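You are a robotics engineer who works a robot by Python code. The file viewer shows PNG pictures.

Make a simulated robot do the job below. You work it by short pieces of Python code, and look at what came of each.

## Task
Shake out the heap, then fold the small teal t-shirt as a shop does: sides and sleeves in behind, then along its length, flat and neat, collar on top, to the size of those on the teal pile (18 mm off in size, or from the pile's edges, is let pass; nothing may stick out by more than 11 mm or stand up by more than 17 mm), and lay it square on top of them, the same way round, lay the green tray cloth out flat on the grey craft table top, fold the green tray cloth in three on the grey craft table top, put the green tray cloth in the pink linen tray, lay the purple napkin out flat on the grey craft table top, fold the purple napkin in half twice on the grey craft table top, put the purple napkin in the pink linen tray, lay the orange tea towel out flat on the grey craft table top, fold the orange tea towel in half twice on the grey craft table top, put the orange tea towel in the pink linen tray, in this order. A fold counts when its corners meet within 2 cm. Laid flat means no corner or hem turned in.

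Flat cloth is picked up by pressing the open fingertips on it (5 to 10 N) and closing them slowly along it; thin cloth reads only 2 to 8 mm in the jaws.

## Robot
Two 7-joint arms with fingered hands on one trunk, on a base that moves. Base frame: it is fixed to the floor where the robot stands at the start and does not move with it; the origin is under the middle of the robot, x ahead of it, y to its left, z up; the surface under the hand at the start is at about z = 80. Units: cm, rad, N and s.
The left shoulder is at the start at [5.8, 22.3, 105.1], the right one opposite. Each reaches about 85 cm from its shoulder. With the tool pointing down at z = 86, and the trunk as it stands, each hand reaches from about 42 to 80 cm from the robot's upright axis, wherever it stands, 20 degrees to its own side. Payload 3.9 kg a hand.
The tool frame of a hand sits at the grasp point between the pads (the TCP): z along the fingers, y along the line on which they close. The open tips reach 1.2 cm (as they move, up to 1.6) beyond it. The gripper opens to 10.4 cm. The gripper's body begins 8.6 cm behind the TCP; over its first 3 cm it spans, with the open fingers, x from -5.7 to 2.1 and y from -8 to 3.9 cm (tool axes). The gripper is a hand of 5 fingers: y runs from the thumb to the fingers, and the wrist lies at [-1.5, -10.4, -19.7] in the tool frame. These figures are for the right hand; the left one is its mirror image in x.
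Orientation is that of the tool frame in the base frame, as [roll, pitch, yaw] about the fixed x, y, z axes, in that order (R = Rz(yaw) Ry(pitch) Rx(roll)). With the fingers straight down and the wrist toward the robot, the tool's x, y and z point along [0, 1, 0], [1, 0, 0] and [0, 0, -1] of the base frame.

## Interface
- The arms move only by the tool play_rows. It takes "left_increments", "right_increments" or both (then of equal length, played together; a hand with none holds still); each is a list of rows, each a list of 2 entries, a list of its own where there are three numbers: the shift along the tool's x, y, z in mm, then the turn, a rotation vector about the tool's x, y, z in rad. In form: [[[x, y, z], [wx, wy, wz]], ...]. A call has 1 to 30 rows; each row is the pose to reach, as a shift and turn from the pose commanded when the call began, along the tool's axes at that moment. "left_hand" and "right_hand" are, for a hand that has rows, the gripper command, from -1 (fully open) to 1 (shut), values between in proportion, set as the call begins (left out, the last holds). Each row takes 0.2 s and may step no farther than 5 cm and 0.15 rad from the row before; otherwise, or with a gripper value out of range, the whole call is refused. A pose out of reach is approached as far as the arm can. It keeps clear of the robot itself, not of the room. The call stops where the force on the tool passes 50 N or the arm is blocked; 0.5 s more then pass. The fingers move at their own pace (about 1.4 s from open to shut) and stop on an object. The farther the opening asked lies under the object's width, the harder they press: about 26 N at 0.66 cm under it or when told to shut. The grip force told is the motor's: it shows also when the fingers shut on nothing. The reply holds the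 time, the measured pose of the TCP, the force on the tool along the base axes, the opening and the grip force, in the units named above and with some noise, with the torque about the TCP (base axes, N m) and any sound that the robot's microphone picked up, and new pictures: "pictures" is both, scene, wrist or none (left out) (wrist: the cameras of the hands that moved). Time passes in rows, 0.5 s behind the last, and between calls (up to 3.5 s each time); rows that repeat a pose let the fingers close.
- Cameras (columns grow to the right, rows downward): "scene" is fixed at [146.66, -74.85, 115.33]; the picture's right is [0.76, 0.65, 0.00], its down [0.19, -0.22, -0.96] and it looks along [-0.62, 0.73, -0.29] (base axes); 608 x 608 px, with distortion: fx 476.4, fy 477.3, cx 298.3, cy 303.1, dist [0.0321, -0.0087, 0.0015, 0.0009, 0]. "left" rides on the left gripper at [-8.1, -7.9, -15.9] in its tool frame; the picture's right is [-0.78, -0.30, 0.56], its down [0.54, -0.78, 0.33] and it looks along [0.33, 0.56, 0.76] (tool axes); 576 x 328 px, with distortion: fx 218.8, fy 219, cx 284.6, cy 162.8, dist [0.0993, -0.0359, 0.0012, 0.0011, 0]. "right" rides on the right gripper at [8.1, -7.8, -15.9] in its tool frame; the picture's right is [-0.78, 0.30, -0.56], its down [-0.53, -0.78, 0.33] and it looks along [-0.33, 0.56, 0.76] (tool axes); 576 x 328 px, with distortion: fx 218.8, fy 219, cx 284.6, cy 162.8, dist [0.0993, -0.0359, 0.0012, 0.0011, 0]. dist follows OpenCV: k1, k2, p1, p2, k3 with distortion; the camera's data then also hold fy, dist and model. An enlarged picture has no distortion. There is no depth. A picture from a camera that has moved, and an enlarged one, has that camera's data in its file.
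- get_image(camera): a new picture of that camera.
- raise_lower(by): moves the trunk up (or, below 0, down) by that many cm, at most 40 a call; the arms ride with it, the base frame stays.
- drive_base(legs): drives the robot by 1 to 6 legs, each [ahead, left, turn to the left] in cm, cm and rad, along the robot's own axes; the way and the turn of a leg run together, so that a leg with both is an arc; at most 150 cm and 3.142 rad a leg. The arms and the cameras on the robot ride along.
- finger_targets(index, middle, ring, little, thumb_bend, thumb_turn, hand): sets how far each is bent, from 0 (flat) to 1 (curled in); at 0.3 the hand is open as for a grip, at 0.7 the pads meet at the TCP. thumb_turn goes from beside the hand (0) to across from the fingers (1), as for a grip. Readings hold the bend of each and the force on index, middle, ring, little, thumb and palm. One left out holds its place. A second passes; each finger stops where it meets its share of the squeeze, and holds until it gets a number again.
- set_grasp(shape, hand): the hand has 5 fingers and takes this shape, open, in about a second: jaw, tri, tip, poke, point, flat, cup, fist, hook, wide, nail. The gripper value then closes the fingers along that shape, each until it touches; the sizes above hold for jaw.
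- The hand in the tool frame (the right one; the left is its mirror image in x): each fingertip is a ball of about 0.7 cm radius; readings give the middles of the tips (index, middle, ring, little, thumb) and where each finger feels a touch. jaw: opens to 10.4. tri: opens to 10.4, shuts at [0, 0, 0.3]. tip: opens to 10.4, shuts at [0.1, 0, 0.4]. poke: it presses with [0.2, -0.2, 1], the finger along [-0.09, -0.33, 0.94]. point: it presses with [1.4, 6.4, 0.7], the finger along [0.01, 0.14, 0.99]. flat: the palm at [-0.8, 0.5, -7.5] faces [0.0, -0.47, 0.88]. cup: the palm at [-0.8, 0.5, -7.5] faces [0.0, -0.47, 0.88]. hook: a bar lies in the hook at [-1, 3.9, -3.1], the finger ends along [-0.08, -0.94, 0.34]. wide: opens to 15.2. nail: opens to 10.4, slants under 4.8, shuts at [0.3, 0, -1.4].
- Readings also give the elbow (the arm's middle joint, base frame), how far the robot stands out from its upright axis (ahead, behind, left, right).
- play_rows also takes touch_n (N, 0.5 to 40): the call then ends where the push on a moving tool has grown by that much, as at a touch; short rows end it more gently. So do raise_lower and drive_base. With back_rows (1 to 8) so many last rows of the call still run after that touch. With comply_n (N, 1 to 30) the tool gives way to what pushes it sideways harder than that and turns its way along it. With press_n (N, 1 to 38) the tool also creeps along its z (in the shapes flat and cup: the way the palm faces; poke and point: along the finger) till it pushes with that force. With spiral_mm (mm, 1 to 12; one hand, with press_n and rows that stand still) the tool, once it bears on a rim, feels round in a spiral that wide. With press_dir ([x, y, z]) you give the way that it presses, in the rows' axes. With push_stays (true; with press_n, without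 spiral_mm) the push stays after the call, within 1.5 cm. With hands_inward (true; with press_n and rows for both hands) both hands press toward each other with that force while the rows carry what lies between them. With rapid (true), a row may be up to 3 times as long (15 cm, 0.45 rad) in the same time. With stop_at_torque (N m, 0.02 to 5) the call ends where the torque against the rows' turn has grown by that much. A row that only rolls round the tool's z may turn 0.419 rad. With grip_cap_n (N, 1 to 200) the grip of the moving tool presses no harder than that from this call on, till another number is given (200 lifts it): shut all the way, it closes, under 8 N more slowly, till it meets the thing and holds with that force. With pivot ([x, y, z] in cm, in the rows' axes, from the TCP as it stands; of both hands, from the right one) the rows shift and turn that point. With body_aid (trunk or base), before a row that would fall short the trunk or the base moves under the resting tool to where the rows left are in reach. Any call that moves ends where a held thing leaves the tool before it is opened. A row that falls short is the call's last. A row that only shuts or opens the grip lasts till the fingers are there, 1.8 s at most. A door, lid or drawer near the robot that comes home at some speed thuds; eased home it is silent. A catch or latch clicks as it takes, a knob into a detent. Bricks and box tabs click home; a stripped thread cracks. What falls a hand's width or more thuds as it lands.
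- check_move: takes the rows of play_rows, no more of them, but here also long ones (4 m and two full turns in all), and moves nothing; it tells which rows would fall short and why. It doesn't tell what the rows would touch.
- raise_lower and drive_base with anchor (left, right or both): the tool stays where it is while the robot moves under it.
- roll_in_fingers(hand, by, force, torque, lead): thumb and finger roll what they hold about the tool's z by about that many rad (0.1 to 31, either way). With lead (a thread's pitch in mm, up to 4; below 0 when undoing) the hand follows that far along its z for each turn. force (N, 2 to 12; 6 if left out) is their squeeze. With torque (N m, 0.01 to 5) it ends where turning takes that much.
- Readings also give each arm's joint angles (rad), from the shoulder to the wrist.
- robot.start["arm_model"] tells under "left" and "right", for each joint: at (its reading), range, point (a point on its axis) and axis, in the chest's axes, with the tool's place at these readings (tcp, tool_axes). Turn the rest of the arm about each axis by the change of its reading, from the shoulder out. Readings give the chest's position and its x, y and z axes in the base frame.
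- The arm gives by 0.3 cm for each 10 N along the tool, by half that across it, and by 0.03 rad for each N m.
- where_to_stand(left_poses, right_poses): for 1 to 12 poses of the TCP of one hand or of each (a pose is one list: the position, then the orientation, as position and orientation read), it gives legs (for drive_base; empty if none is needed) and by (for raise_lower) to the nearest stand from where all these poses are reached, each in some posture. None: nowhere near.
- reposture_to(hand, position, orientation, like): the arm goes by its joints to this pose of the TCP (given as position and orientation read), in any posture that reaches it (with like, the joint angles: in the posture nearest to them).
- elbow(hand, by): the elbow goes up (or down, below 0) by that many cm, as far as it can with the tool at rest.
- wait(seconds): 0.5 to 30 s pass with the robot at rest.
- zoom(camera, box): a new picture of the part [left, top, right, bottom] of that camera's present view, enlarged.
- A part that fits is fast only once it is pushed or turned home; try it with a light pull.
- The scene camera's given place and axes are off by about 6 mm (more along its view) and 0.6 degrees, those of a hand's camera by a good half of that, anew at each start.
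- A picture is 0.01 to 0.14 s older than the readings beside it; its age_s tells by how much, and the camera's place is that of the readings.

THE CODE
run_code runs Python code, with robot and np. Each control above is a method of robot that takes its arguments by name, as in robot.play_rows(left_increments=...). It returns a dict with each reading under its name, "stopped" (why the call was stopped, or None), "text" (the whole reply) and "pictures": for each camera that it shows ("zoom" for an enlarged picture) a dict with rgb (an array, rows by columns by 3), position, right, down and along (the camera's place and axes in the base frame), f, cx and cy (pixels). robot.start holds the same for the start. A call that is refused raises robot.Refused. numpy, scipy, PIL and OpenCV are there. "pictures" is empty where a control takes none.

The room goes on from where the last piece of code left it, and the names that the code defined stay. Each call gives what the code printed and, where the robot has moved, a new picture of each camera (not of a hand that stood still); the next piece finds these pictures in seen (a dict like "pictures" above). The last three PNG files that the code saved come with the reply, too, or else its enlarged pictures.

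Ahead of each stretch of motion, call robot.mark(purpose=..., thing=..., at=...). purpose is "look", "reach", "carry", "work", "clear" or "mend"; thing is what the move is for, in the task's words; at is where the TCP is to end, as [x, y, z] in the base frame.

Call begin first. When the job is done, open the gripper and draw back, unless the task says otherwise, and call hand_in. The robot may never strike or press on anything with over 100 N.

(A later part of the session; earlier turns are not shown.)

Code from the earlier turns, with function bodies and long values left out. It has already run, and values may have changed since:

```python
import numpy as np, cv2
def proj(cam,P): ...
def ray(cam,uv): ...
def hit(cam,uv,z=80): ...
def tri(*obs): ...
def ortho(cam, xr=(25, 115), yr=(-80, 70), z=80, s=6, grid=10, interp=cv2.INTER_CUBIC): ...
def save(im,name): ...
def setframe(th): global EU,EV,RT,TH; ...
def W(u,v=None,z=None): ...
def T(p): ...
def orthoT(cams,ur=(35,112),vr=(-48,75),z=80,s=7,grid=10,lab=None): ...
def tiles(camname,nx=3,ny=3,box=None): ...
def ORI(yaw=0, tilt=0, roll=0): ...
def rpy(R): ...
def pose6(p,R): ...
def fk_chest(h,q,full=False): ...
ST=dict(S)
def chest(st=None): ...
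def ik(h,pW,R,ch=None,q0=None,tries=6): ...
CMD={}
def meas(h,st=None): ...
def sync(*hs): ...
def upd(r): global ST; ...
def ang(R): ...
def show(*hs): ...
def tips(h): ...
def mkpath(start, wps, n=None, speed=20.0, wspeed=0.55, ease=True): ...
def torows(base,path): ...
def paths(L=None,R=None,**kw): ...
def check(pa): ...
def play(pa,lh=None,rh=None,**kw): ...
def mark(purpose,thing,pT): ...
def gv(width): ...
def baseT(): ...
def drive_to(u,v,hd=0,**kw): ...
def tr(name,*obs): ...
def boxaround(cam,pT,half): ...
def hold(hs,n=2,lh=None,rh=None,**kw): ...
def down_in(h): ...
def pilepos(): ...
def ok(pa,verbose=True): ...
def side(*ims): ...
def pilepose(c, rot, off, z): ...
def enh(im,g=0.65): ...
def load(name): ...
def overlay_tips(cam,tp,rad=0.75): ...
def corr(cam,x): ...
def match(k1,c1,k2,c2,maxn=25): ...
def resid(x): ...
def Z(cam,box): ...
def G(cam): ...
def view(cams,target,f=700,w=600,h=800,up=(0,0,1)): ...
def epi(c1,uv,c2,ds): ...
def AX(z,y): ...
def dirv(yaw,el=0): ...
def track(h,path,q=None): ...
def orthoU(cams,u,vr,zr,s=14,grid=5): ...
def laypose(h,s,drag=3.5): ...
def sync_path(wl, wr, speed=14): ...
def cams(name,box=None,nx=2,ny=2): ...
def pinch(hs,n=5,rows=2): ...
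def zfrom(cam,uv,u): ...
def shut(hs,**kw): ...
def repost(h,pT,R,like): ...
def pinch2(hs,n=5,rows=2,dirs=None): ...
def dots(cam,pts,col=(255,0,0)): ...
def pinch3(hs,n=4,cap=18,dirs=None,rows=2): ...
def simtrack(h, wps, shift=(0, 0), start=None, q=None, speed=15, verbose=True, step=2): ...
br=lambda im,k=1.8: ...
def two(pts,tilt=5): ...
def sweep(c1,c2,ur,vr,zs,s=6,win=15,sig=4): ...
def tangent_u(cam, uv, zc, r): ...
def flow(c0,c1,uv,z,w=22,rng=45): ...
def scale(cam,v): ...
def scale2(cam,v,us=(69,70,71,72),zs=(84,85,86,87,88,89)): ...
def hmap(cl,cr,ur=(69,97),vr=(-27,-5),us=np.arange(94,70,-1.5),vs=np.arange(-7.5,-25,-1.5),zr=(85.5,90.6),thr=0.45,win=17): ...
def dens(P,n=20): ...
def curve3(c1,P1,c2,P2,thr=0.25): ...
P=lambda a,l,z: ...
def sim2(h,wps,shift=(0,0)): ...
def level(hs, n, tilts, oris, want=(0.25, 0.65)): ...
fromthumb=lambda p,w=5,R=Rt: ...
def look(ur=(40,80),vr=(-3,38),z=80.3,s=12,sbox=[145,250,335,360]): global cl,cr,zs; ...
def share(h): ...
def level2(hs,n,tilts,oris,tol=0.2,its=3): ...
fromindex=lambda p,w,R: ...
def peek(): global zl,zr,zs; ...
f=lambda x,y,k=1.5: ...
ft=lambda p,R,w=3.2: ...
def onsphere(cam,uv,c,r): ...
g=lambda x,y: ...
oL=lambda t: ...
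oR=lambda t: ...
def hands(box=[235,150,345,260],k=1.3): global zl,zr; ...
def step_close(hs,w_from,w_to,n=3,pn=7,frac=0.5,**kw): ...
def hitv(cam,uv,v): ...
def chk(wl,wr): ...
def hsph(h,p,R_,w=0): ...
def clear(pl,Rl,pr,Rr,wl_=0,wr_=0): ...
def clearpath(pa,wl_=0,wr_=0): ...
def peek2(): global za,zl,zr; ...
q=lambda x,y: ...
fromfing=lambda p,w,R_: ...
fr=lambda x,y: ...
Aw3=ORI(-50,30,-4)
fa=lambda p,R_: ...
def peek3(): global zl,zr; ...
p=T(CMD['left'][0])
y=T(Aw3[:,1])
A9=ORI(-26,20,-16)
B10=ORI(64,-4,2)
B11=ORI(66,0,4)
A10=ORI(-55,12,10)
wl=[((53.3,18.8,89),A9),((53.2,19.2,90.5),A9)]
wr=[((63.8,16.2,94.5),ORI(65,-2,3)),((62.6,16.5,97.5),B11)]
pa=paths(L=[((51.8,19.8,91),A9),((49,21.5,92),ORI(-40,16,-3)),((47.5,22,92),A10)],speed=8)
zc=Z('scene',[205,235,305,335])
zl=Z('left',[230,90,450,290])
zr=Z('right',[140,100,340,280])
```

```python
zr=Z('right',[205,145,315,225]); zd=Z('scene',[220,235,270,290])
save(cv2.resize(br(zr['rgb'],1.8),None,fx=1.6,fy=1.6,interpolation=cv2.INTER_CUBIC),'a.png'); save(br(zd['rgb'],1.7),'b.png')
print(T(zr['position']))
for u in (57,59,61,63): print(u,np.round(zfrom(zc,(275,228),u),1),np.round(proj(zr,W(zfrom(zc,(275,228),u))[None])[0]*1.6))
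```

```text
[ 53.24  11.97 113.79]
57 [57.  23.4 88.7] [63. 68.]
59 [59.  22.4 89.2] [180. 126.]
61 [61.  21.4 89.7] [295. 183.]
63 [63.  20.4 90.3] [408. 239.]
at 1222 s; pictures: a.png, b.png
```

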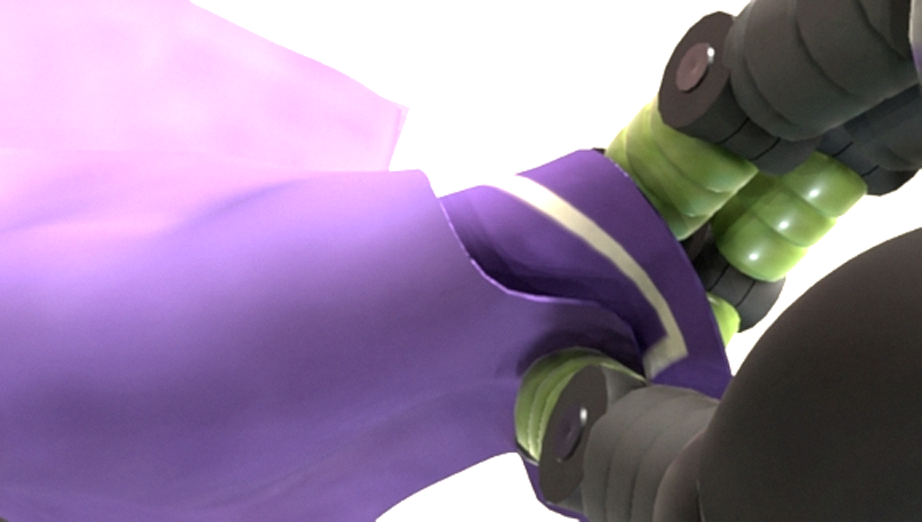

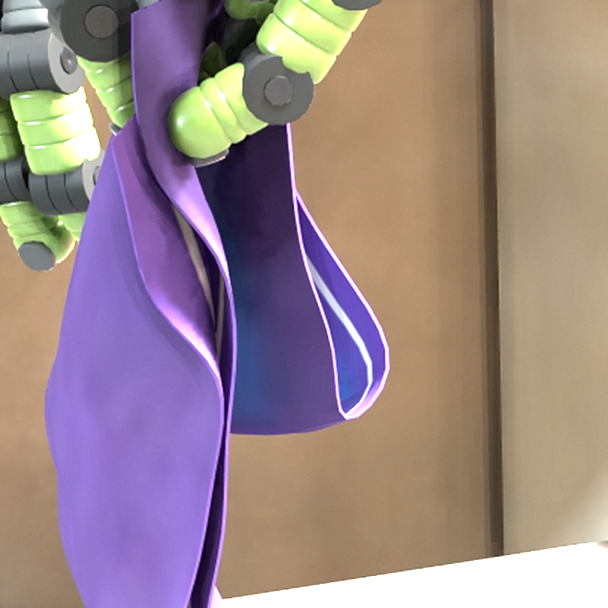

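```python
tr('corner',(zr,(423/1.6,171/1.6)),(zd,(387,360)))
B12=ORI(112,0,0); A11=ORI(-22,8,-52)
wl=[((51,27,92),ORI(-40,10,-20)),((57,28,93.5),A11)]
wr=[((62.5,15.5,97.7),ORI(90,0,2)),((62.3,14.7,98),B12)]
print(sim2('left',wl),sim2('right',wr),sep='\n')
pa=sync_path(wl,wr,speed=9)
if ok(pa) and clearpath(pa,3.2,0)>1.2: play(pa)
show()
def peek4():
    global zl,zr,zd
    zl=Z('left',[230,90,450,290]); zr=Z('right',[140,100,340,280]); zd=Z('scene',[205,235,305,335])
    save(cv2.resize(np.vstack([br(zl['rgb'],1.6),br(zr['rgb'],1.6)]),None,fx=1.5,fy=1.5,interpolation=cv2.INTER_CUBIC),'a.png'); save(br(zd['rgb'],1.4),'c.png')
peek4()
```

```text
corner [62.78 21.2  91.36] [0.1 0.1]
(np.float64(0.0), array([ 1.53,  0.81, -1.52,  1.79,  1.12, -0.98,  0.37]), array([ 1.87,  1.01, -1.32,  2.29,  2.06, -0.61,  0.7 ]), array([ 1.53,  0.99, -1.32,  1.79,  2.06, -0.61,  0.37]), array([ 29.,  68., 100.]))
(np.float64(0.0), array([ 1.8 ,  0.2 , -1.25,  0.79,  1.79, -1.74, -1.21]), array([ 1.83,  0.4 , -1.17,  1.24,  1.97, -1.33, -0.34]), array([ 1.83,  0.2 , -1.17,  0.79,  1.97, -1.74, -1.21]), array([ 42.,  -8., 108.]))
OK
clearance (8.0, 5, 5) row 6 of 12
L T [57.14 28.11 93.54] ytr [-22.    8.1 -52.1] F [ 0.6 -0.5  0.5] w 3.36 gf 0.1 ff [0.0, 0.0, 0.0, 0.0, 0.1, 0.0] q [ 1.55  1.   -1.35  1.8   2.08 -0.6   0.35]
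R T [62.45 14.64 97.92] ytr [111.7  -0.4   0.4] F [-1.2 -0.1 -0.2] w 0.4 gf 10.9 ff [0.0, 0.0, 0.1, 0.0, 0.0, 0.1] q [ 1.83  0.2  -1.18  0.8   1.98 -1.74 -1.21]
  t 1225.3 stopped None
at 1226 s; pictures: scene, right, left, a.png, c.png
```

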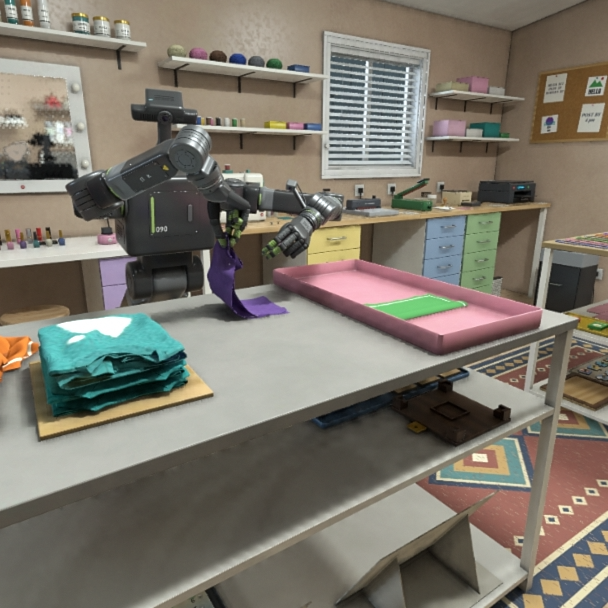

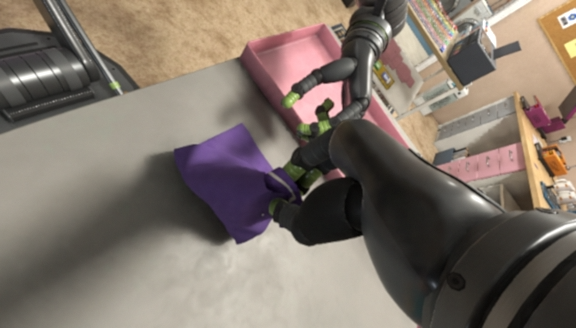

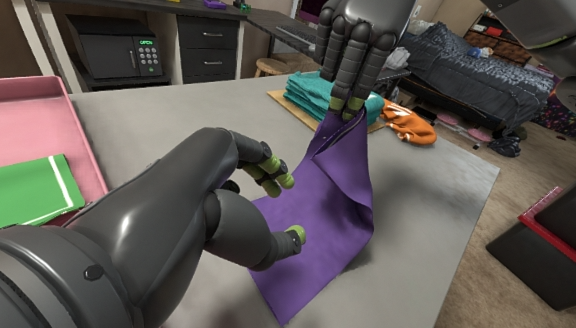

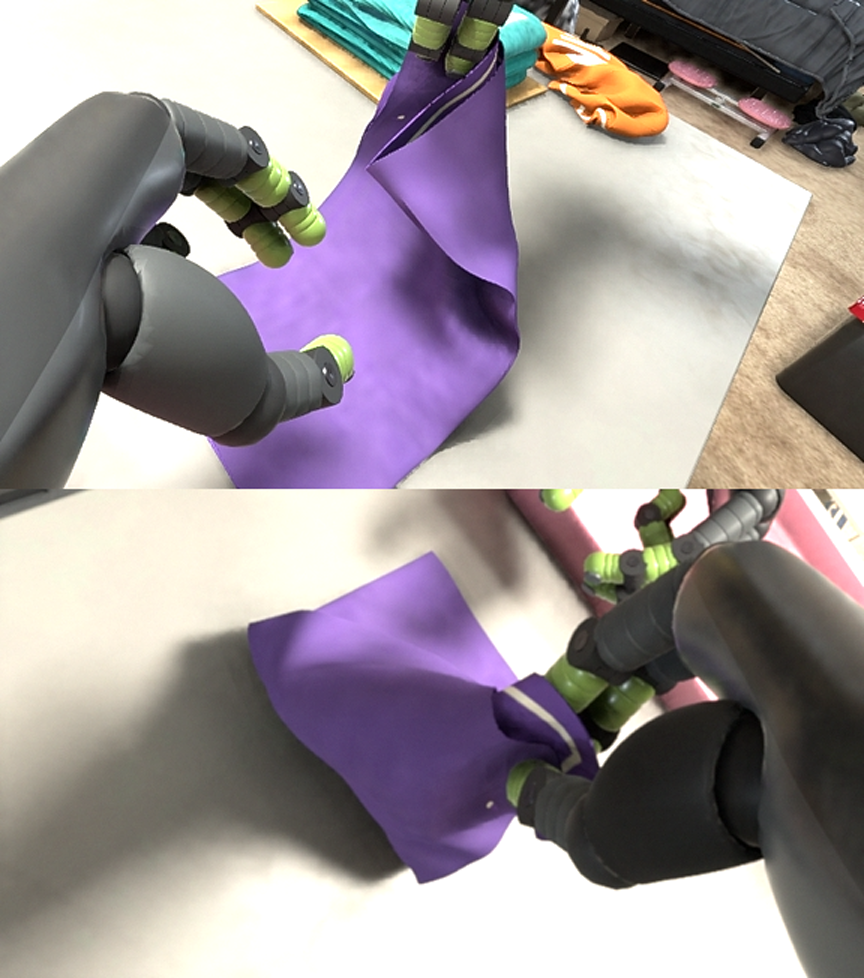

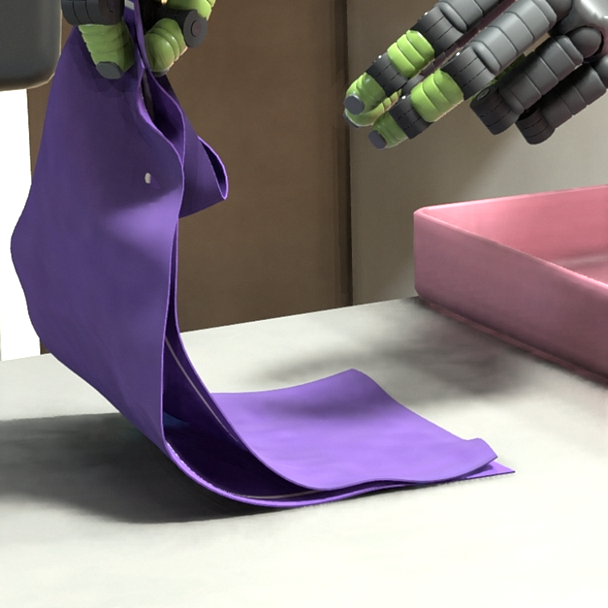

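```python
Ck=tr('corner',(zl,f(367,168)),(zd,(226,197)))
curve3(zd,np.array([(226,197),(212,205),(197,211),(182,217)]),zl,np.array([f(367,168),f(400,205),f(440,245),f(480,277),f(515,298)]))
curve3(zd,np.array([(226,197),(224,170),(212,150),(197,135),(184,115),(170,90)]),zl,np.array([f(367,168),f(410,143),f(460,108),f(492,78),f(500,45)]))
curve3(zr,np.array([fr(498,688),fr(450,668),fr(400,645),fr(350,622),fr(310,611),fr(250,623)]),zl,np.array([f(367,168),f(400,205),f(440,245),f(480,277),f(515,298),f(518,345),f(505,375)]))
```

```text
corner [61.79 18.73 91.55] [0.18 0.18]
[226 197] [[61.8, 18.7, 91.5]]
[212 205] [[62.0, 18.2, 91.2]]
[197 211] [[61.3, 17.9, 90.9]]
[182 217] [[60.4, 17.7, 90.5]]
[226 197] [[61.8, 18.7, 91.5]]
[224 170] [[61.3, 19.1, 92.4]]
[212 150] [[60.8, 18.8, 93.1]]
[197 135] [[60.6, 18.3, 93.7]]
[184 115] [[60.2, 18.0, 94.5]]
[170  90] [[59.8, 17.6, 95.4]]
[332.   132.67] [[60.1, 19.2, 91.9]]
[300.   119.33] [[58.1, 18.5, 91.0]]
[266.67 104.  ] [[56.0, 17.8, 90.2]]
[233.33  88.67] [[54.0, 16.9, 89.7]]
[206.67  81.33] [[52.6, 16.0, 89.2]]
[166.67  89.33] [[50.6, 15.6, 84.2]]
at 1226 s; pictures: none, as the robot has not moved
```

```python
A12=ORI(-56,0,-60); Pk=np.array([59.8,18.25,92.3]); zt=T(A12[:,2])
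wl=[((62,26,95.2),ORI(-40,4,-57)),(Pk-5.2*zt+[0,0,-0.6],A12),(Pk-2.5*zt+[0,0,-0.4],A12),(Pk,A12)]
print(sim2('left',wl))
pa=paths(L=wl,speed=8)
mark('reach','purple napkin',Pk)
if ok(pa) and clearpath(pa,3.0,0)>1.2: play(pa,lh=gv(2.8))
show('left'); print(np.round(tips('left'),1)); peek4()
```

```text
(np.float64(0.0), array([ 1.53,  0.18, -1.31,  0.48,  2.18, -1.58, -0.28]), array([ 1.65,  0.93, -1.22,  1.67,  2.41, -0.71,  0.24]), array([ 1.56,  0.32, -1.25,  0.86,  2.4 , -1.39, -0.17]), array([41., 50., 99.]))
OK
clearance (1.3, 5, 1) row 12 of 13
L T [59.78 18.3  92.14] ytr [-56.1  -0.1 -59.9] F [-0.1 -0.6  0.1] w 2.65 gf 0.0 ff [0.0, 0.1, 0.0, 0.1, 0.0, 0.0] q [ 1.56  0.33 -1.25  0.89  2.4  -1.37 -0.16]
  t 1228.5 stopped None
[[60.2 16.1 92.5]
 [61.  16.6 91.2]
 [64.4 22.3 92.7]
 [65.2 23.  92. ]
 [58.3 19.9 92. ]]
at 1229 s; pictures: scene, left, a.png, c.png
```

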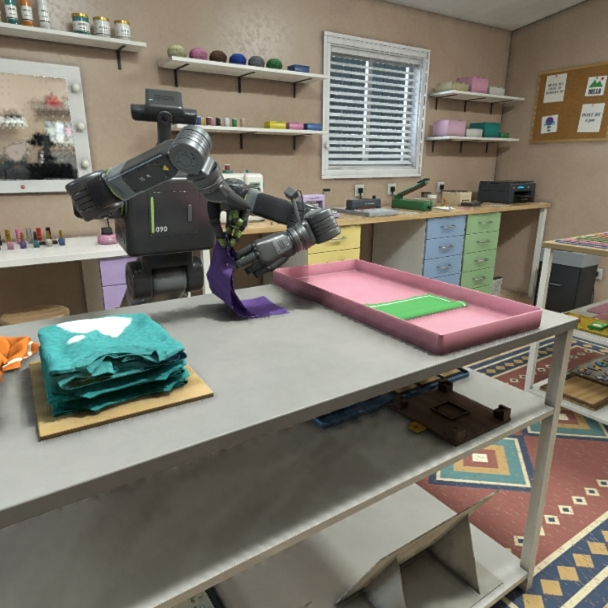

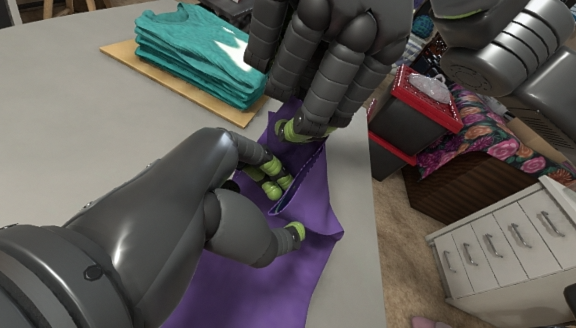

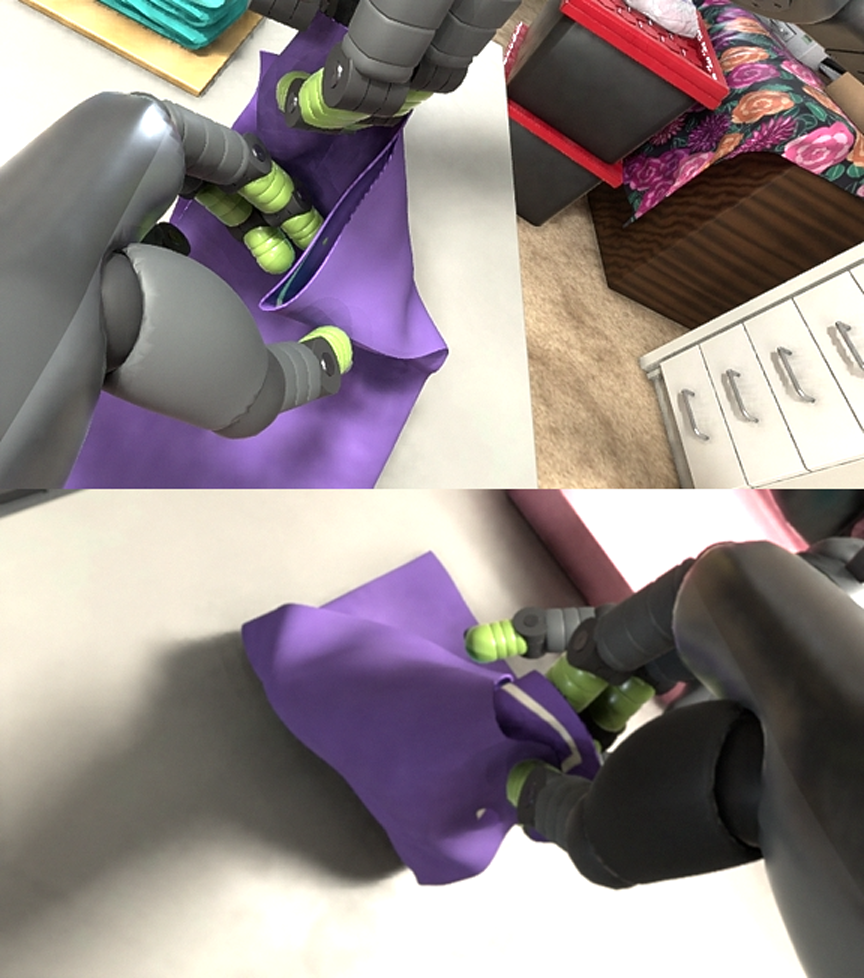

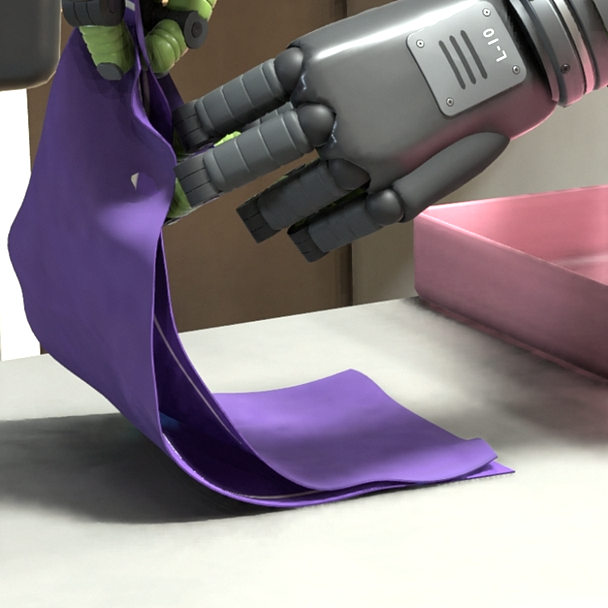

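```python
p=T(CMD['left'][0]); y=T(A12[:,1])
play({'left':[(W(p-0.9*y*k+0.25*k*zt),A12) for k in (0.7,1)]},lh=1,grip_cap_n=10)
for i in range(2):
    if ST['left_gripper_force']>7: break
    hold(['left'],1)
show('left'); print(np.array(ST['left_fingertips'])); peek4()
A13=ORI(72,0,-50); B13=ORI(80,-2,-6)
wl=[((57.5,21,93.3),ORI(-15,0,-58)),((54.3,19,94),ORI(30,0,-54)),((52.6,15.6,94),A13)]
wr=[((62.6,14.2,97.2),ORI(102,0,0)),((63,13.6,95.6),ORI(91,-1,-3)),((63.2,13,94),B13)]
print(sim2('left',wl),sim2('right',wr),sep='\n')
pa=sync_path(wl,wr,speed=9); ok(pa); clearpath(pa); print([round(float(np.linalg.norm(a[0]-b[0])),1) for a,b in zip(pa['left'],pa['right'])])
```

```text
L T [59.1  18.91 92.03] ytr [-56.1  -0.1 -59.9] F [ 0.2 -0.2  0.4] w 0.01 gf 10.3 ff [0.0, 0.0, 0.0, 0.0, 0.1, 0.1] q [ 1.55  0.37 -1.25  0.94  2.4  -1.36 -0.14]
  t 1230.4 stopped None
[[-0.96  0.33  0.47]
 [ 0.74  0.29  0.49]
 [ 2.49 -0.64 -5.73]
 [ 3.49 -0.78 -6.33]
 [-0.17 -1.15  0.39]]
(np.float64(5.01), array([ 1.52,  0.14, -1.58,  1.02,  0.42, -1.99, -0.1 ]), array([ 1.87,  0.87, -1.25,  2.29,  2.39, -0.42,  2.98]), array([ 1.87,  0.14, -1.57,  1.96,  0.83, -1.99,  2.98]), array([ 43.,  44., 108.]))
(np.float64(0.0), array([ 1.75,  0.23, -1.25,  0.85,  1.73, -1.7 , -1.15]), array([ 1.82,  0.47, -1.18,  1.32,  1.97, -1.31, -0.59]), array([ 1.75,  0.47, -1.25,  1.32,  1.73, -1.31, -0.59]), array([ 40., -17., 105.]))
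left hand would fall short: row 21, 22, 23 (row 21: joint 6, 7 at its end (1 is at the shoulder); short by 0.7 cm and 0.122 rad; another posture of the arm reaches the last pose; with body_aid the robot looks for a place from which the rows are in reach)
clearance (1.8, 5, 1) row 0 of 23
[8.0, 8.2, 8.4, 8.6, 8.8, 9.0, 9.2, 9.4, 9.5, 9.6, 9.7, 9.9, 10.1, 10.2, 10.4, 10.5, 10.6, 10.7, 10.7, 10.8, 10.8, 10.9, 10.9]
at 1234 s; pictures: scene, left, a.png, c.png
```

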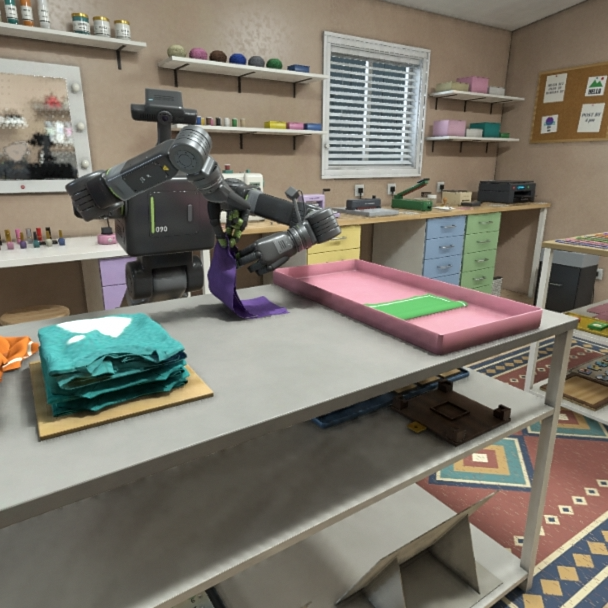

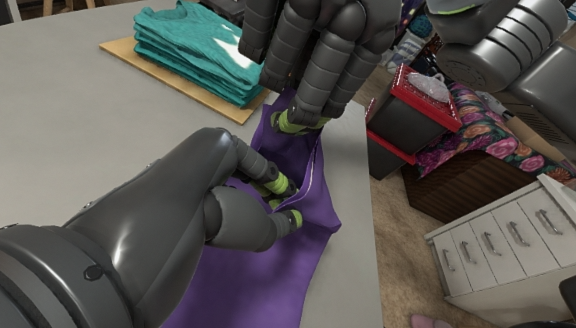

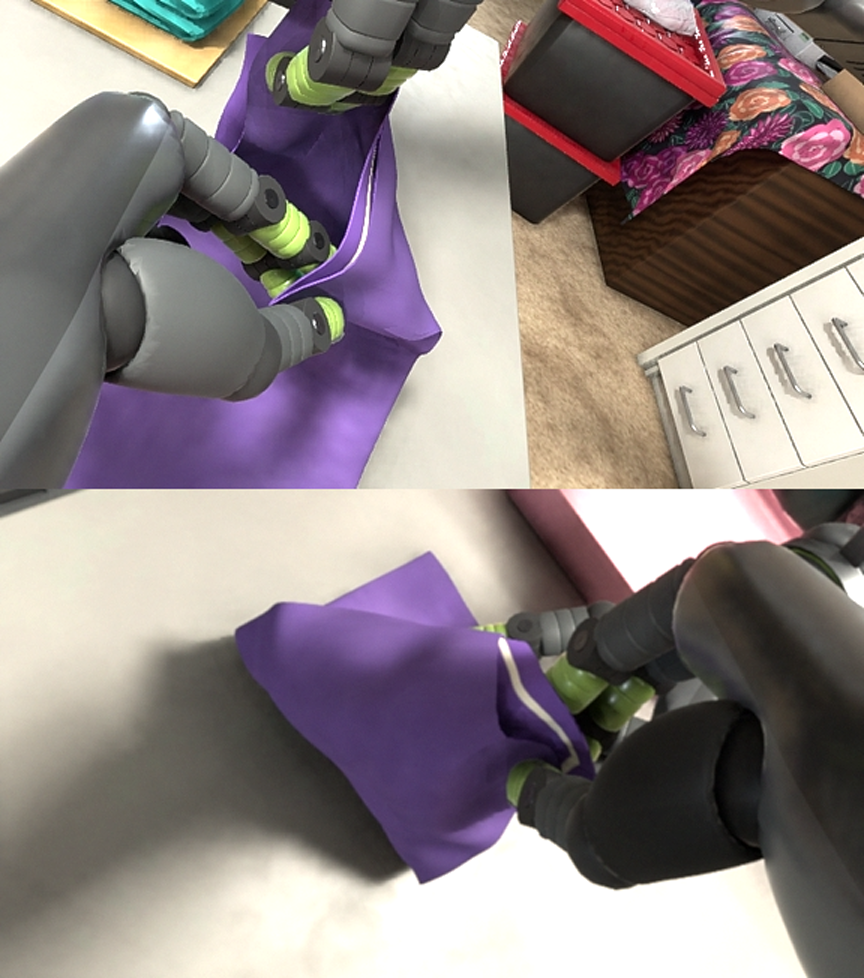

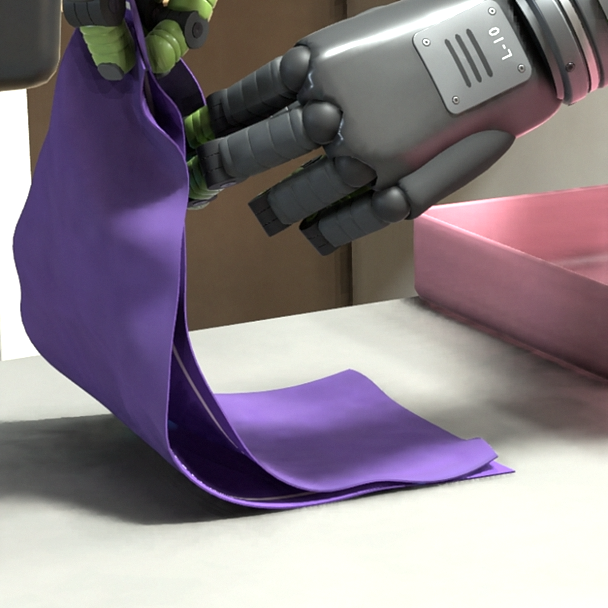

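```python
for A13,A14 in [(ORI(45,-5,-35),ORI(50,-25,-25)),(ORI(50,-10,-28),ORI(55,-25,-20)),(ORI(40,-10,-35),ORI(45,-25,-28))]:
    B13=ORI(72,-2,0); B14=ORI(70,-18,0)
    wl=[((56,21,93.3),ORI(-18,0,-54)),((51.8,19.3,93.5),ORI(18,-2,-44)),((49.3,16.2,93),A13),((51,22,91),A13),((53.4,29.3,82.3),A14)]
    wr=[((61.8,14,97),ORI(100,0,0)),((61,13.2,95),ORI(86,-1,0)),((60,12.4,92.3),B13),((62,18,90.5),B13),((64.3,24.7,82.3),B14)]
    print(sim2('left',wl),sim2('right',wr),sep='\n')
    pa=sync_path(wl,wr,speed=9); ok(pa); clearpath(pa); print([round(float(np.linalg.norm(a[0]-b[0])),1) for a,b in zip(pa['left'],pa['right'])])
```

```text
(np.float64(0.0), array([ 1.53,  0.27, -1.56,  1.03,  0.77, -1.91, -0.09]), array([ 1.82,  0.87, -1.25,  2.29,  2.38, -0.51,  2.77]), array([ 1.61,  0.77, -1.47,  2.08,  1.08, -1.48,  2.42]), array([ 35.,  63., 101.]))
(np.float64(0.0), array([ 1.7 , -0.02, -1.46,  0.82,  1.58, -1.69, -1.14]), array([ 1.82,  0.55, -1.18,  1.48,  1.97, -1.23, -0.33]), array([ 1.7 , -0.02, -1.46,  0.82,  1.58, -1.31, -0.39]), array([ 43.,  -1., 103.]))
OK
clearance (0.3, 21, 21) row 29 of 30
[8.0, 8.3, 8.5, 8.8, 9.1, 9.3, 9.6, 9.9, 10.1, 10.3, 10.5, 10.8, 11.0, 11.2, 11.3, 11.3, 11.3, 11.4, 11.4, 11.5, 11.7, 11.7, 11.8, 11.8, 11.8, 11.8, 11.9, 11.9, 11.8, 11.8]
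(np.float64(0.0), array([ 1.53,  0.25, -1.56,  1.03,  0.78, -1.91, -0.09]), array([ 1.86,  0.87, -1.25,  2.29,  2.39, -0.51,  2.76]), array([ 1.63,  0.71, -1.48,  2.03,  1.14, -1.56,  2.44]), array([ 36.,  61., 102.]))
(np.float64(0.0), array([ 1.7 , -0.02, -1.46,  0.82,  1.58, -1.69, -1.14]), array([ 1.82,  0.55, -1.18,  1.48,  1.97, -1.23, -0.33]), array([ 1.7 , -0.02, -1.46,  0.82,  1.58, -1.31, -0.39]), array([ 43.,  -1., 103.]))
OK
clearance (-0.8, 21, 21) row 30 of 31
[8.0, 8.3, 8.5, 8.8, 9.1, 9.3, 9.6, 9.9, 10.1, 10.3, 10.6, 10.8, 11.0, 11.2, 11.2, 11.3, 11.3, 11.3, 11.4, 11.4, 11.5, 11.7, 11.7, 11.8, 11.8, 11.8, 11.8, 11.9, 11.9, 11.8, 11.8]
(np.float64(0.0), array([ 1.53,  0.36, -1.56,  1.03,  0.78, -1.76, -0.09]), array([ 1.82,  0.87, -1.25,  2.29,  2.39, -0.51,  2.68]), array([ 1.61,  0.81, -1.49,  2.1 ,  1.06, -1.39,  2.36]), array([ 34.,  64., 101.]))
(np.float64(0.0), array([ 1.7 , -0.02, -1.46,  0.82,  1.58, -1.69, -1.14]), array([ 1.82,  0.55, -1.18,  1.48,  1.97, -1.23, -0.33]), array([ 1.7 , -0.02, -1.46,  0.82,  1.58, -1.31, -0.39]), array([ 43.,  -1., 103.]))
OK
clearance (1.0, 21, 21) row 28 of 29
[8.0, 8.3, 8.5, 8.8, 9.1, 9.3, 9.6, 9.9, 10.1, 10.3, 10.6, 10.8, 11.0, 11.2, 11.3, 11.3, 11.4, 11.4, 11.5, 11.6, 11.7, 11.8, 11.8, 11.8, 11.8, 11.9, 11.9, 11.8, 11.8]
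at 1236 s; pictures: scene
```

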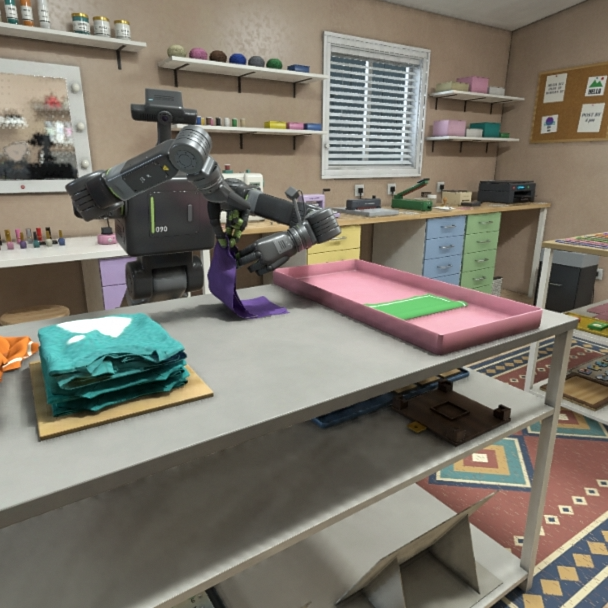

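```python
A13=ORI(42,-10,-38); B13=ORI(72,-2,2)
wl=[((56,21,93.3),ORI(-18,0,-54)),((51.8,19.3,93.5),ORI(15,-4,-45)),((49.3,16.2,93),A13)]
wr=[((61.8,14,97),ORI(100,0,0)),((61,13.2,95),ORI(86,-1,0)),((59.8,12.5,92.3),B13)]
pa=sync_path(wl,wr,speed=9)
mark('work','purple napkin',(49.3,16.2,93))
if ok(pa) and clearpath(pa)>1.2: play(pa)
show(); look((42,76),(-4,40),z=80.3,s=14)
zc=Z('scene',[195,235,305,335]); save(br(zc['rgb'],1.4),'c.png')
```

```text
OK
clearance (1.8, 5, 1) row 0 of 18
L T [49.35 15.99 92.82] ytr [ 41.9  -9.7 -38.1] F [ 2.1 -0.8 -0.5] w 0.01 gf 9.8 ff [0.1, 0.0, 0.0, 0.1, 0.0, 0.0] q [ 1.98  0.35 -1.61  2.21  1.02 -1.65  2.86]
R T [59.9  12.21 92.04] ytr [71.8 -1.9  2.1] F [-2.2  0.6  1.6] w 0.39 gf 11.2 ff [0.0, 0.0, 0.0, 0.0, 0.0, 0.0] q [ 1.71  0.56 -1.27  1.46  1.75 -1.28 -0.35]
  t 1240.4 stopped None
at 1241 s; pictures: scene, right, left, b.png, a.png, c.png
```

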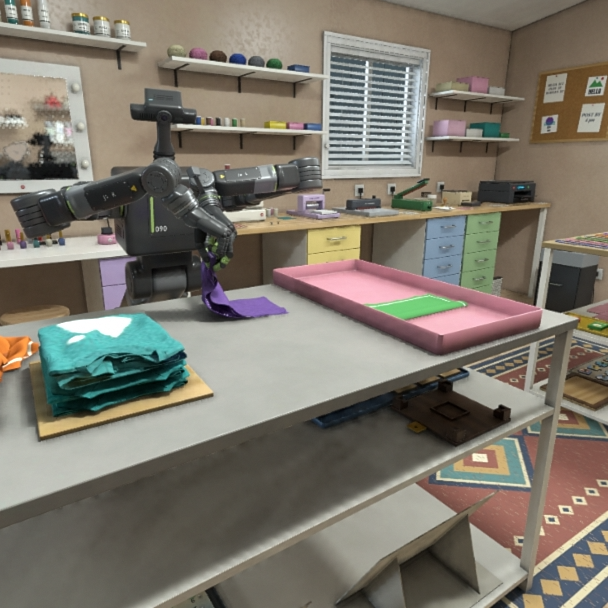

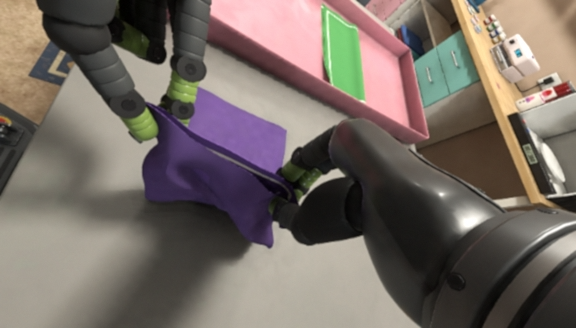

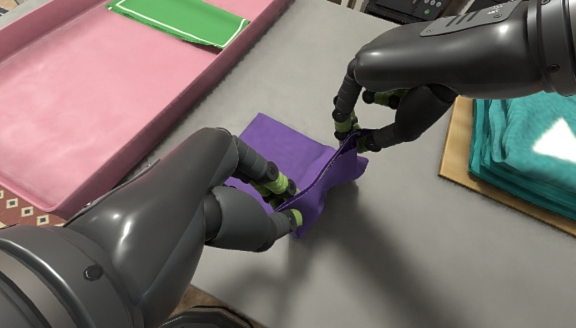

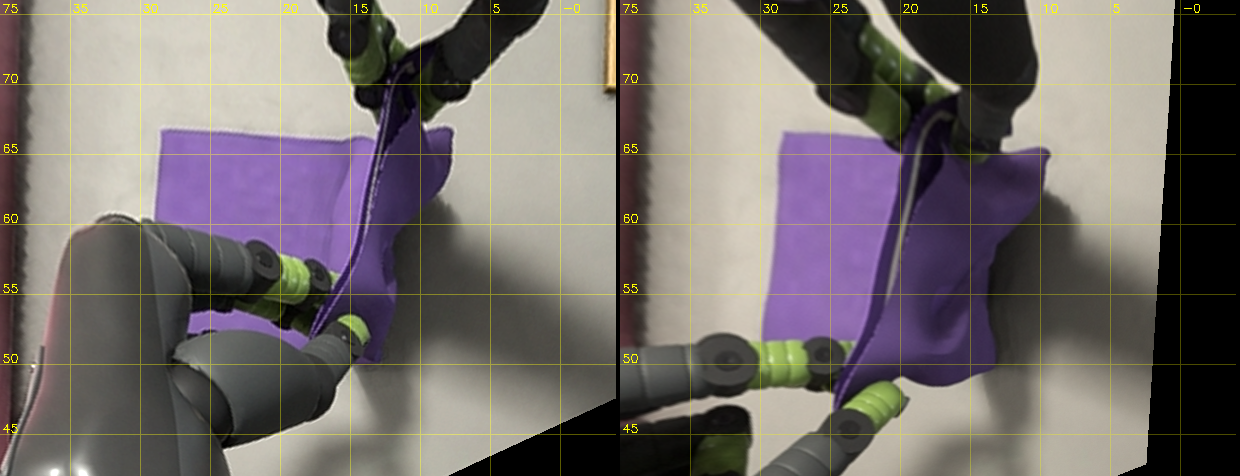

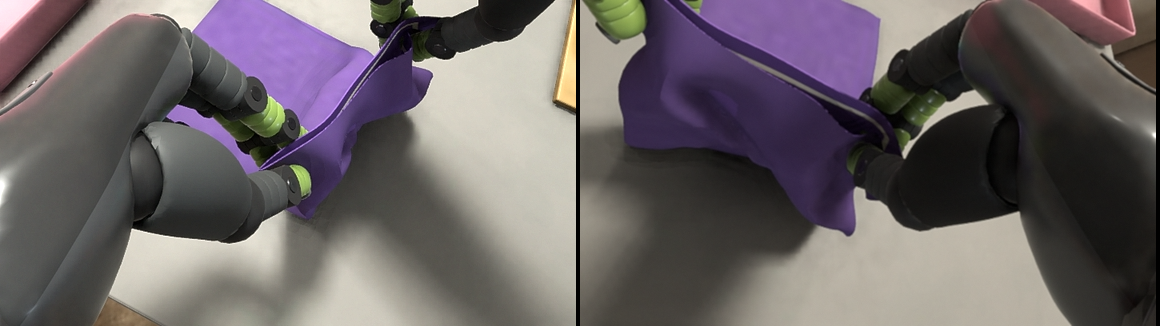

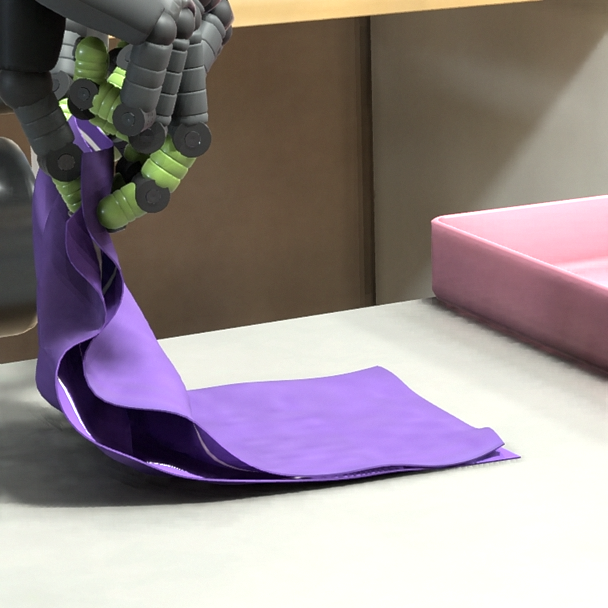

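```python
show()
print(tips('left').round(1)); print(tips('right').round(1))
look(ur=(42,76),vr=(2,40),z=80.5,s=16,sbox=[165,230,325,350])
```

```text
L T [49.35 15.99 92.82] ytr [ 41.9  -9.7 -38.1] F [ 2.1 -0.8 -0.5] w 0.01 gf 9.8 ff [0.1, 0.0, 0.0, 0.1, 0.0, 0.0] q [ 1.98  0.35 -1.61  2.21  1.02 -1.65  2.86]
R T [59.9  12.21 92.04] ytr [71.8 -1.9  2.1] F [-2.2  0.6  1.6] w 0.39 gf 11.2 ff [0.0, 0.0, 0.0, 0.0, 0.0, 0.0] q [ 1.71  0.56 -1.27  1.46  1.75 -1.28 -0.35]
  t 1240.4 stopped None
[[50.5 15.6 93. ]
 [49.4 16.3 92. ]
 [45.4 20.6 96.5]
 [44.5 21.4 96.2]
 [48.9 15.  92.7]]
[[59.3 13.1 91.8]
 [61.  12.4 91.9]
 [62.4 11.2 98.4]
 [63.6 10.6 98.9]
 [59.6 11.8 92. ]]
at 1241 s; pictures: b.png, c.png, a.png
```

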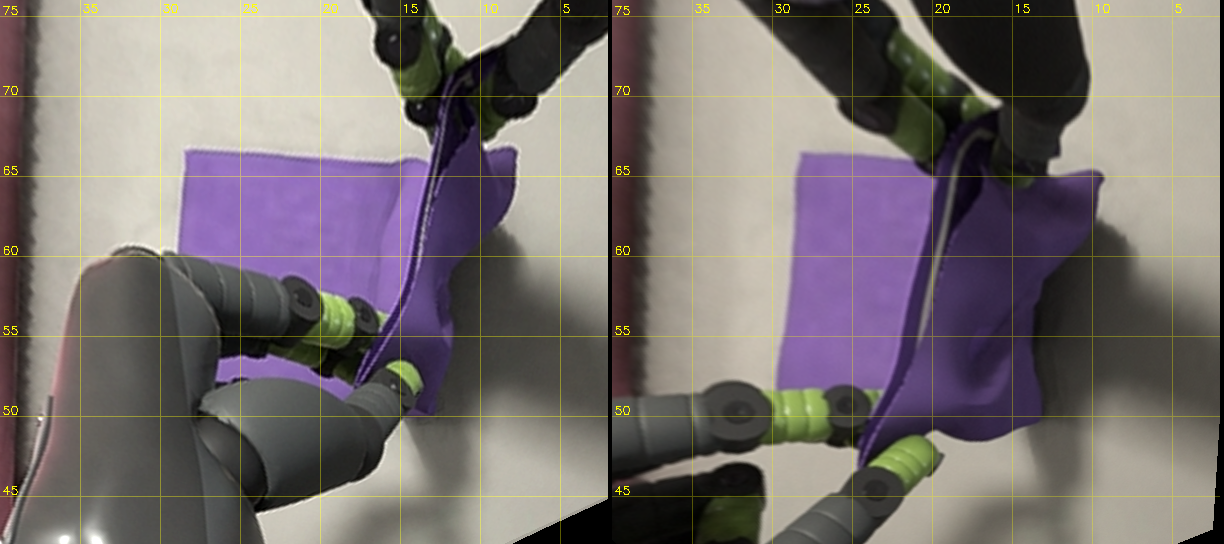

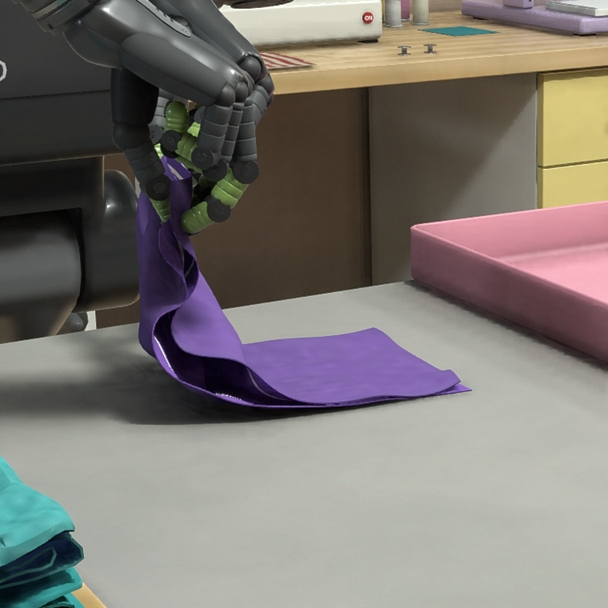

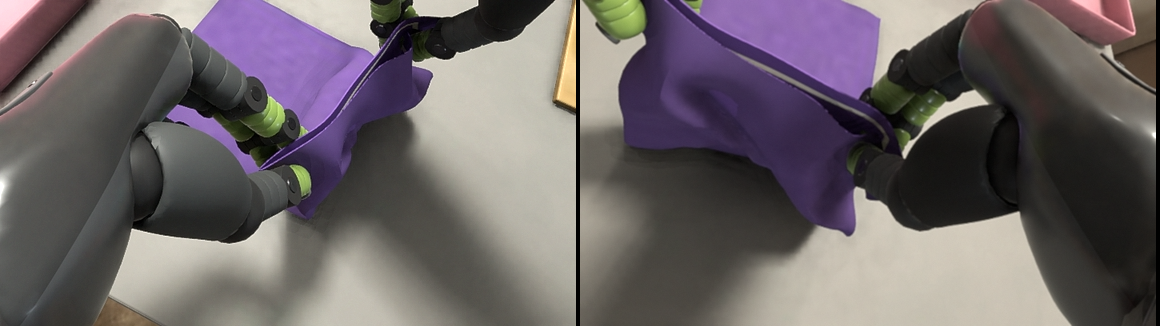

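```python
def plan2(Aend,Bend,aA,aB):
    a0=np.array([42,-10,-38.]); b0=np.array([72,-2,2.])
    wl=[];wr=[]
    for s,pa_,pb_ in [(0.4,(52.3,21.2,90.2),(62.7,18.4,89.6)),(0.75,(53.7,25.2,85.9),(64.2,22.8,85.6)),(1,Aend,Bend)]:
        wl.append((np.array(pa_,float),ORI(*(a0+(np.array(aA)-a0)*s)))); wr.append((np.array(pb_,float),ORI(*(b0+(np.array(aB)-b0)*s))))
    return wl,wr
for aA,aB in [((45,-25,-35),(72,-15,4)),((48,-25,-30),(76,-18,6)),((50,-20,-30),(78,-18,10)),((45,-25,-38),(70,-15,0))]:
    wl,wr=plan2((54,27.2,82.4),(64.6,25,82.3),aA,aB)
    pa=sync_path(wl,wr,speed=9)
    print(aA,aB,len(pa['left'])); ok(pa); clearpath(pa)
    print(sim2('left',wl)); print(sim2('right',wr))
    S,r_=hsph('left',wl[-1][0],wl[-1][1]); print('minz L',(S[:,2]-r_).min().round(1),'cam',S[21].round(1),'wrist',S[20].round(1))
    S,r_=hsph('right',wr[-1][0],wr[-1][1]); print('minz R',(S[:,2]-r_).min().round(1),'cam',S[21].round(1),'wrist',S[20].round(1))
```

```text
(45, -25, -35) (72, -15, 4) 11
OK
clearance (2.4, 21, 21) row 10 of 11
(np.float64(0.0), array([ 1.74,  0.42, -1.7 ,  2.13,  0.97, -1.6 ,  2.58]), array([ 1.96,  0.78, -1.61,  2.2 ,  1.02, -1.23,  2.82]), array([ 1.74,  0.78, -1.7 ,  2.13,  0.97, -1.23,  2.58]), array([ 35.,  63., 104.]))
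(np.float64(0.0), array([ 1.68, -0.04, -1.43,  0.73,  1.66, -1.31, -0.48]), array([ 1.73,  0.48, -1.29,  1.38,  1.74, -1.29, -0.35]), array([ 1.68, -0.04, -1.43,  0.73,  1.66, -1.31, -0.48]), array([ 43.,  -0., 103.]))
minz L 80.6 cam [ 52.5  29.2 101.7] wrist [ 43.   34.  100.6]
minz R 80.9 cam [ 57.   24.  100.2] wrist [ 65.8  19.4 103.9]
(48, -25, -30) (76, -18, 6) 11
OK
clearance (1.2, 21, 21) row 10 of 11
(np.float64(0.0), array([ 1.76,  0.41, -1.69,  2.09,  1.03, -1.61,  2.55]), array([ 1.96,  0.74, -1.61,  2.19,  1.06, -1.3 ,  2.81]), array([ 1.76,  0.74, -1.69,  2.09,  1.06, -1.3 ,  2.55]), array([ 36.,  62., 105.]))
(np.float64(0.0), array([ 1.7 , -0.14, -1.43,  0.53,  1.69, -1.4 , -0.63]), array([ 1.74,  0.48, -1.29,  1.37,  1.74, -1.3 , -0.36]), array([ 1.7 , -0.14, -1.43,  0.53,  1.69, -1.4 , -0.63]), array([ 42.,   3., 103.]))
minz L 80.6 cam [ 53.6  28.2 101.8] wrist [ 44.   32.8 101.6]
minz R 80.9 cam [ 57.8  24.3 100.6] wrist [ 67.1  20.4 104. ]
(50, -20, -30) (78, -18, 10) 11
OK
clearance (2.6, 21, 21) row 10 of 11
(np.float64(0.0), array([ 1.78,  0.4 , -1.73,  2.12,  0.98, -1.61,  2.64]), array([ 1.96,  0.69, -1.61,  2.19,  1.03, -1.38,  2.82]), array([ 1.78,  0.69, -1.73,  2.12,  0.98, -1.38,  2.64]), array([ 36.,  61., 105.]))
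(np.float64(0.0), array([ 1.71, -0.29, -1.4 ,  0.19,  1.74, -1.47, -0.81]), array([ 1.73,  0.47, -1.29,  1.37,  1.75, -1.3 , -0.37]), array([ 1.72, -0.29, -1.4 ,  0.19,  1.74, -1.47, -0.81]), array([ 41.,   8., 104.]))
minz L 80.7 cam [ 52.5  26.9 101.8] wrist [ 42.8  31.2 101.3]
minz R 80.8 cam [ 59.1  24.  100.9] wrist [ 68.6  20.1 103.7]
(45, -25, -38) (70, -15, 0) 11
OK
clearance (2.3, 21, 21) row 10 of 11
(np.float64(0.0), array([ 1.72,  0.42, -1.7 ,  2.16,  0.91, -1.6 ,  2.64]), array([ 1.95,  0.8 , -1.61,  2.2 ,  1.02, -1.21,  2.82]), array([ 1.72,  0.8 , -1.7 ,  2.16,  0.91, -1.21,  2.64]), array([ 34.,  63., 104.]))
(np.float64(0.0), array([ 1.69, -0.  , -1.46,  0.85,  1.6 , -1.29, -0.4 ]), array([ 1.74,  0.48, -1.29,  1.39,  1.73, -1.26, -0.35]), array([ 1.69, -0.  , -1.46,  0.85,  1.6 , -1.26, -0.4 ]), array([ 43.,  -1., 103.]))
minz L 80.6 cam [ 51.8  29.8 101.6] wrist [ 42.3  34.3 100. ]
minz R 81.0 cam [55.8 24.6 99.7] wrist [ 64.3  19.8 104. ]
at 1241 s; pictures: scene
```

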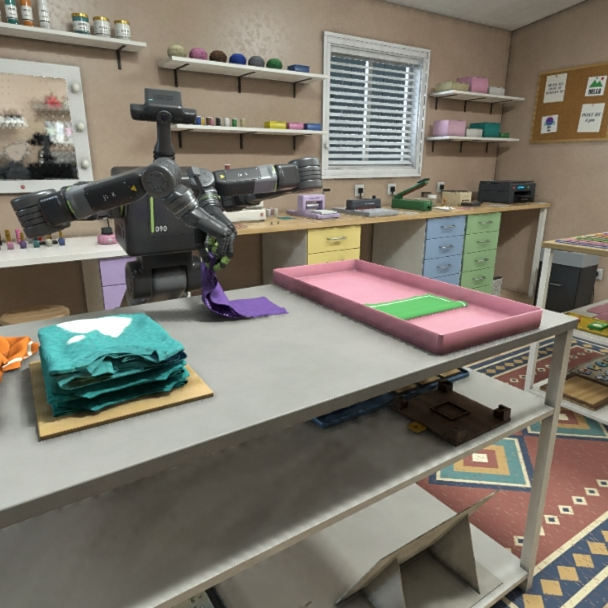

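```python
wl,wr=plan2((54,27.2,82.4),(64.6,25,82.3),(45,-25,-35),(72,-15,4))
mark('work','purple napkin',wr[1][0])
pa=sync_path(wl[:2],wr[:2],speed=8)
r=play(pa); show()
look(ur=(42,76),vr=(2,40),z=80.5,s=16,sbox=[185,250,315,340])
```

```text
L T [53.74 25.19 85.81] ytr [ 44.  -21.1 -35.7] F [ 0.6 -0.2 -0.2] w 0.01 gf 9.6 ff [0.0, 0.0, 0.0, 0.1, 0.0, 0.0] q [ 1.8   0.71 -1.65  2.17  0.98 -1.35  2.62]
R T [64.24 22.72 85.25] ytr [ 71.9 -12.    3.5] F [-0.7  0.2 -0.3] w 0.4 gf 11.2 ff [0.1, 0.1, 0.1, 0.1, 0.1, 0.0] q [ 1.7   0.1  -1.37  0.93  1.65 -1.32 -0.43]
  t 1243.5 stopped None
at 1246 s; pictures: scene, right, left, b.png, c.png, a.png
```

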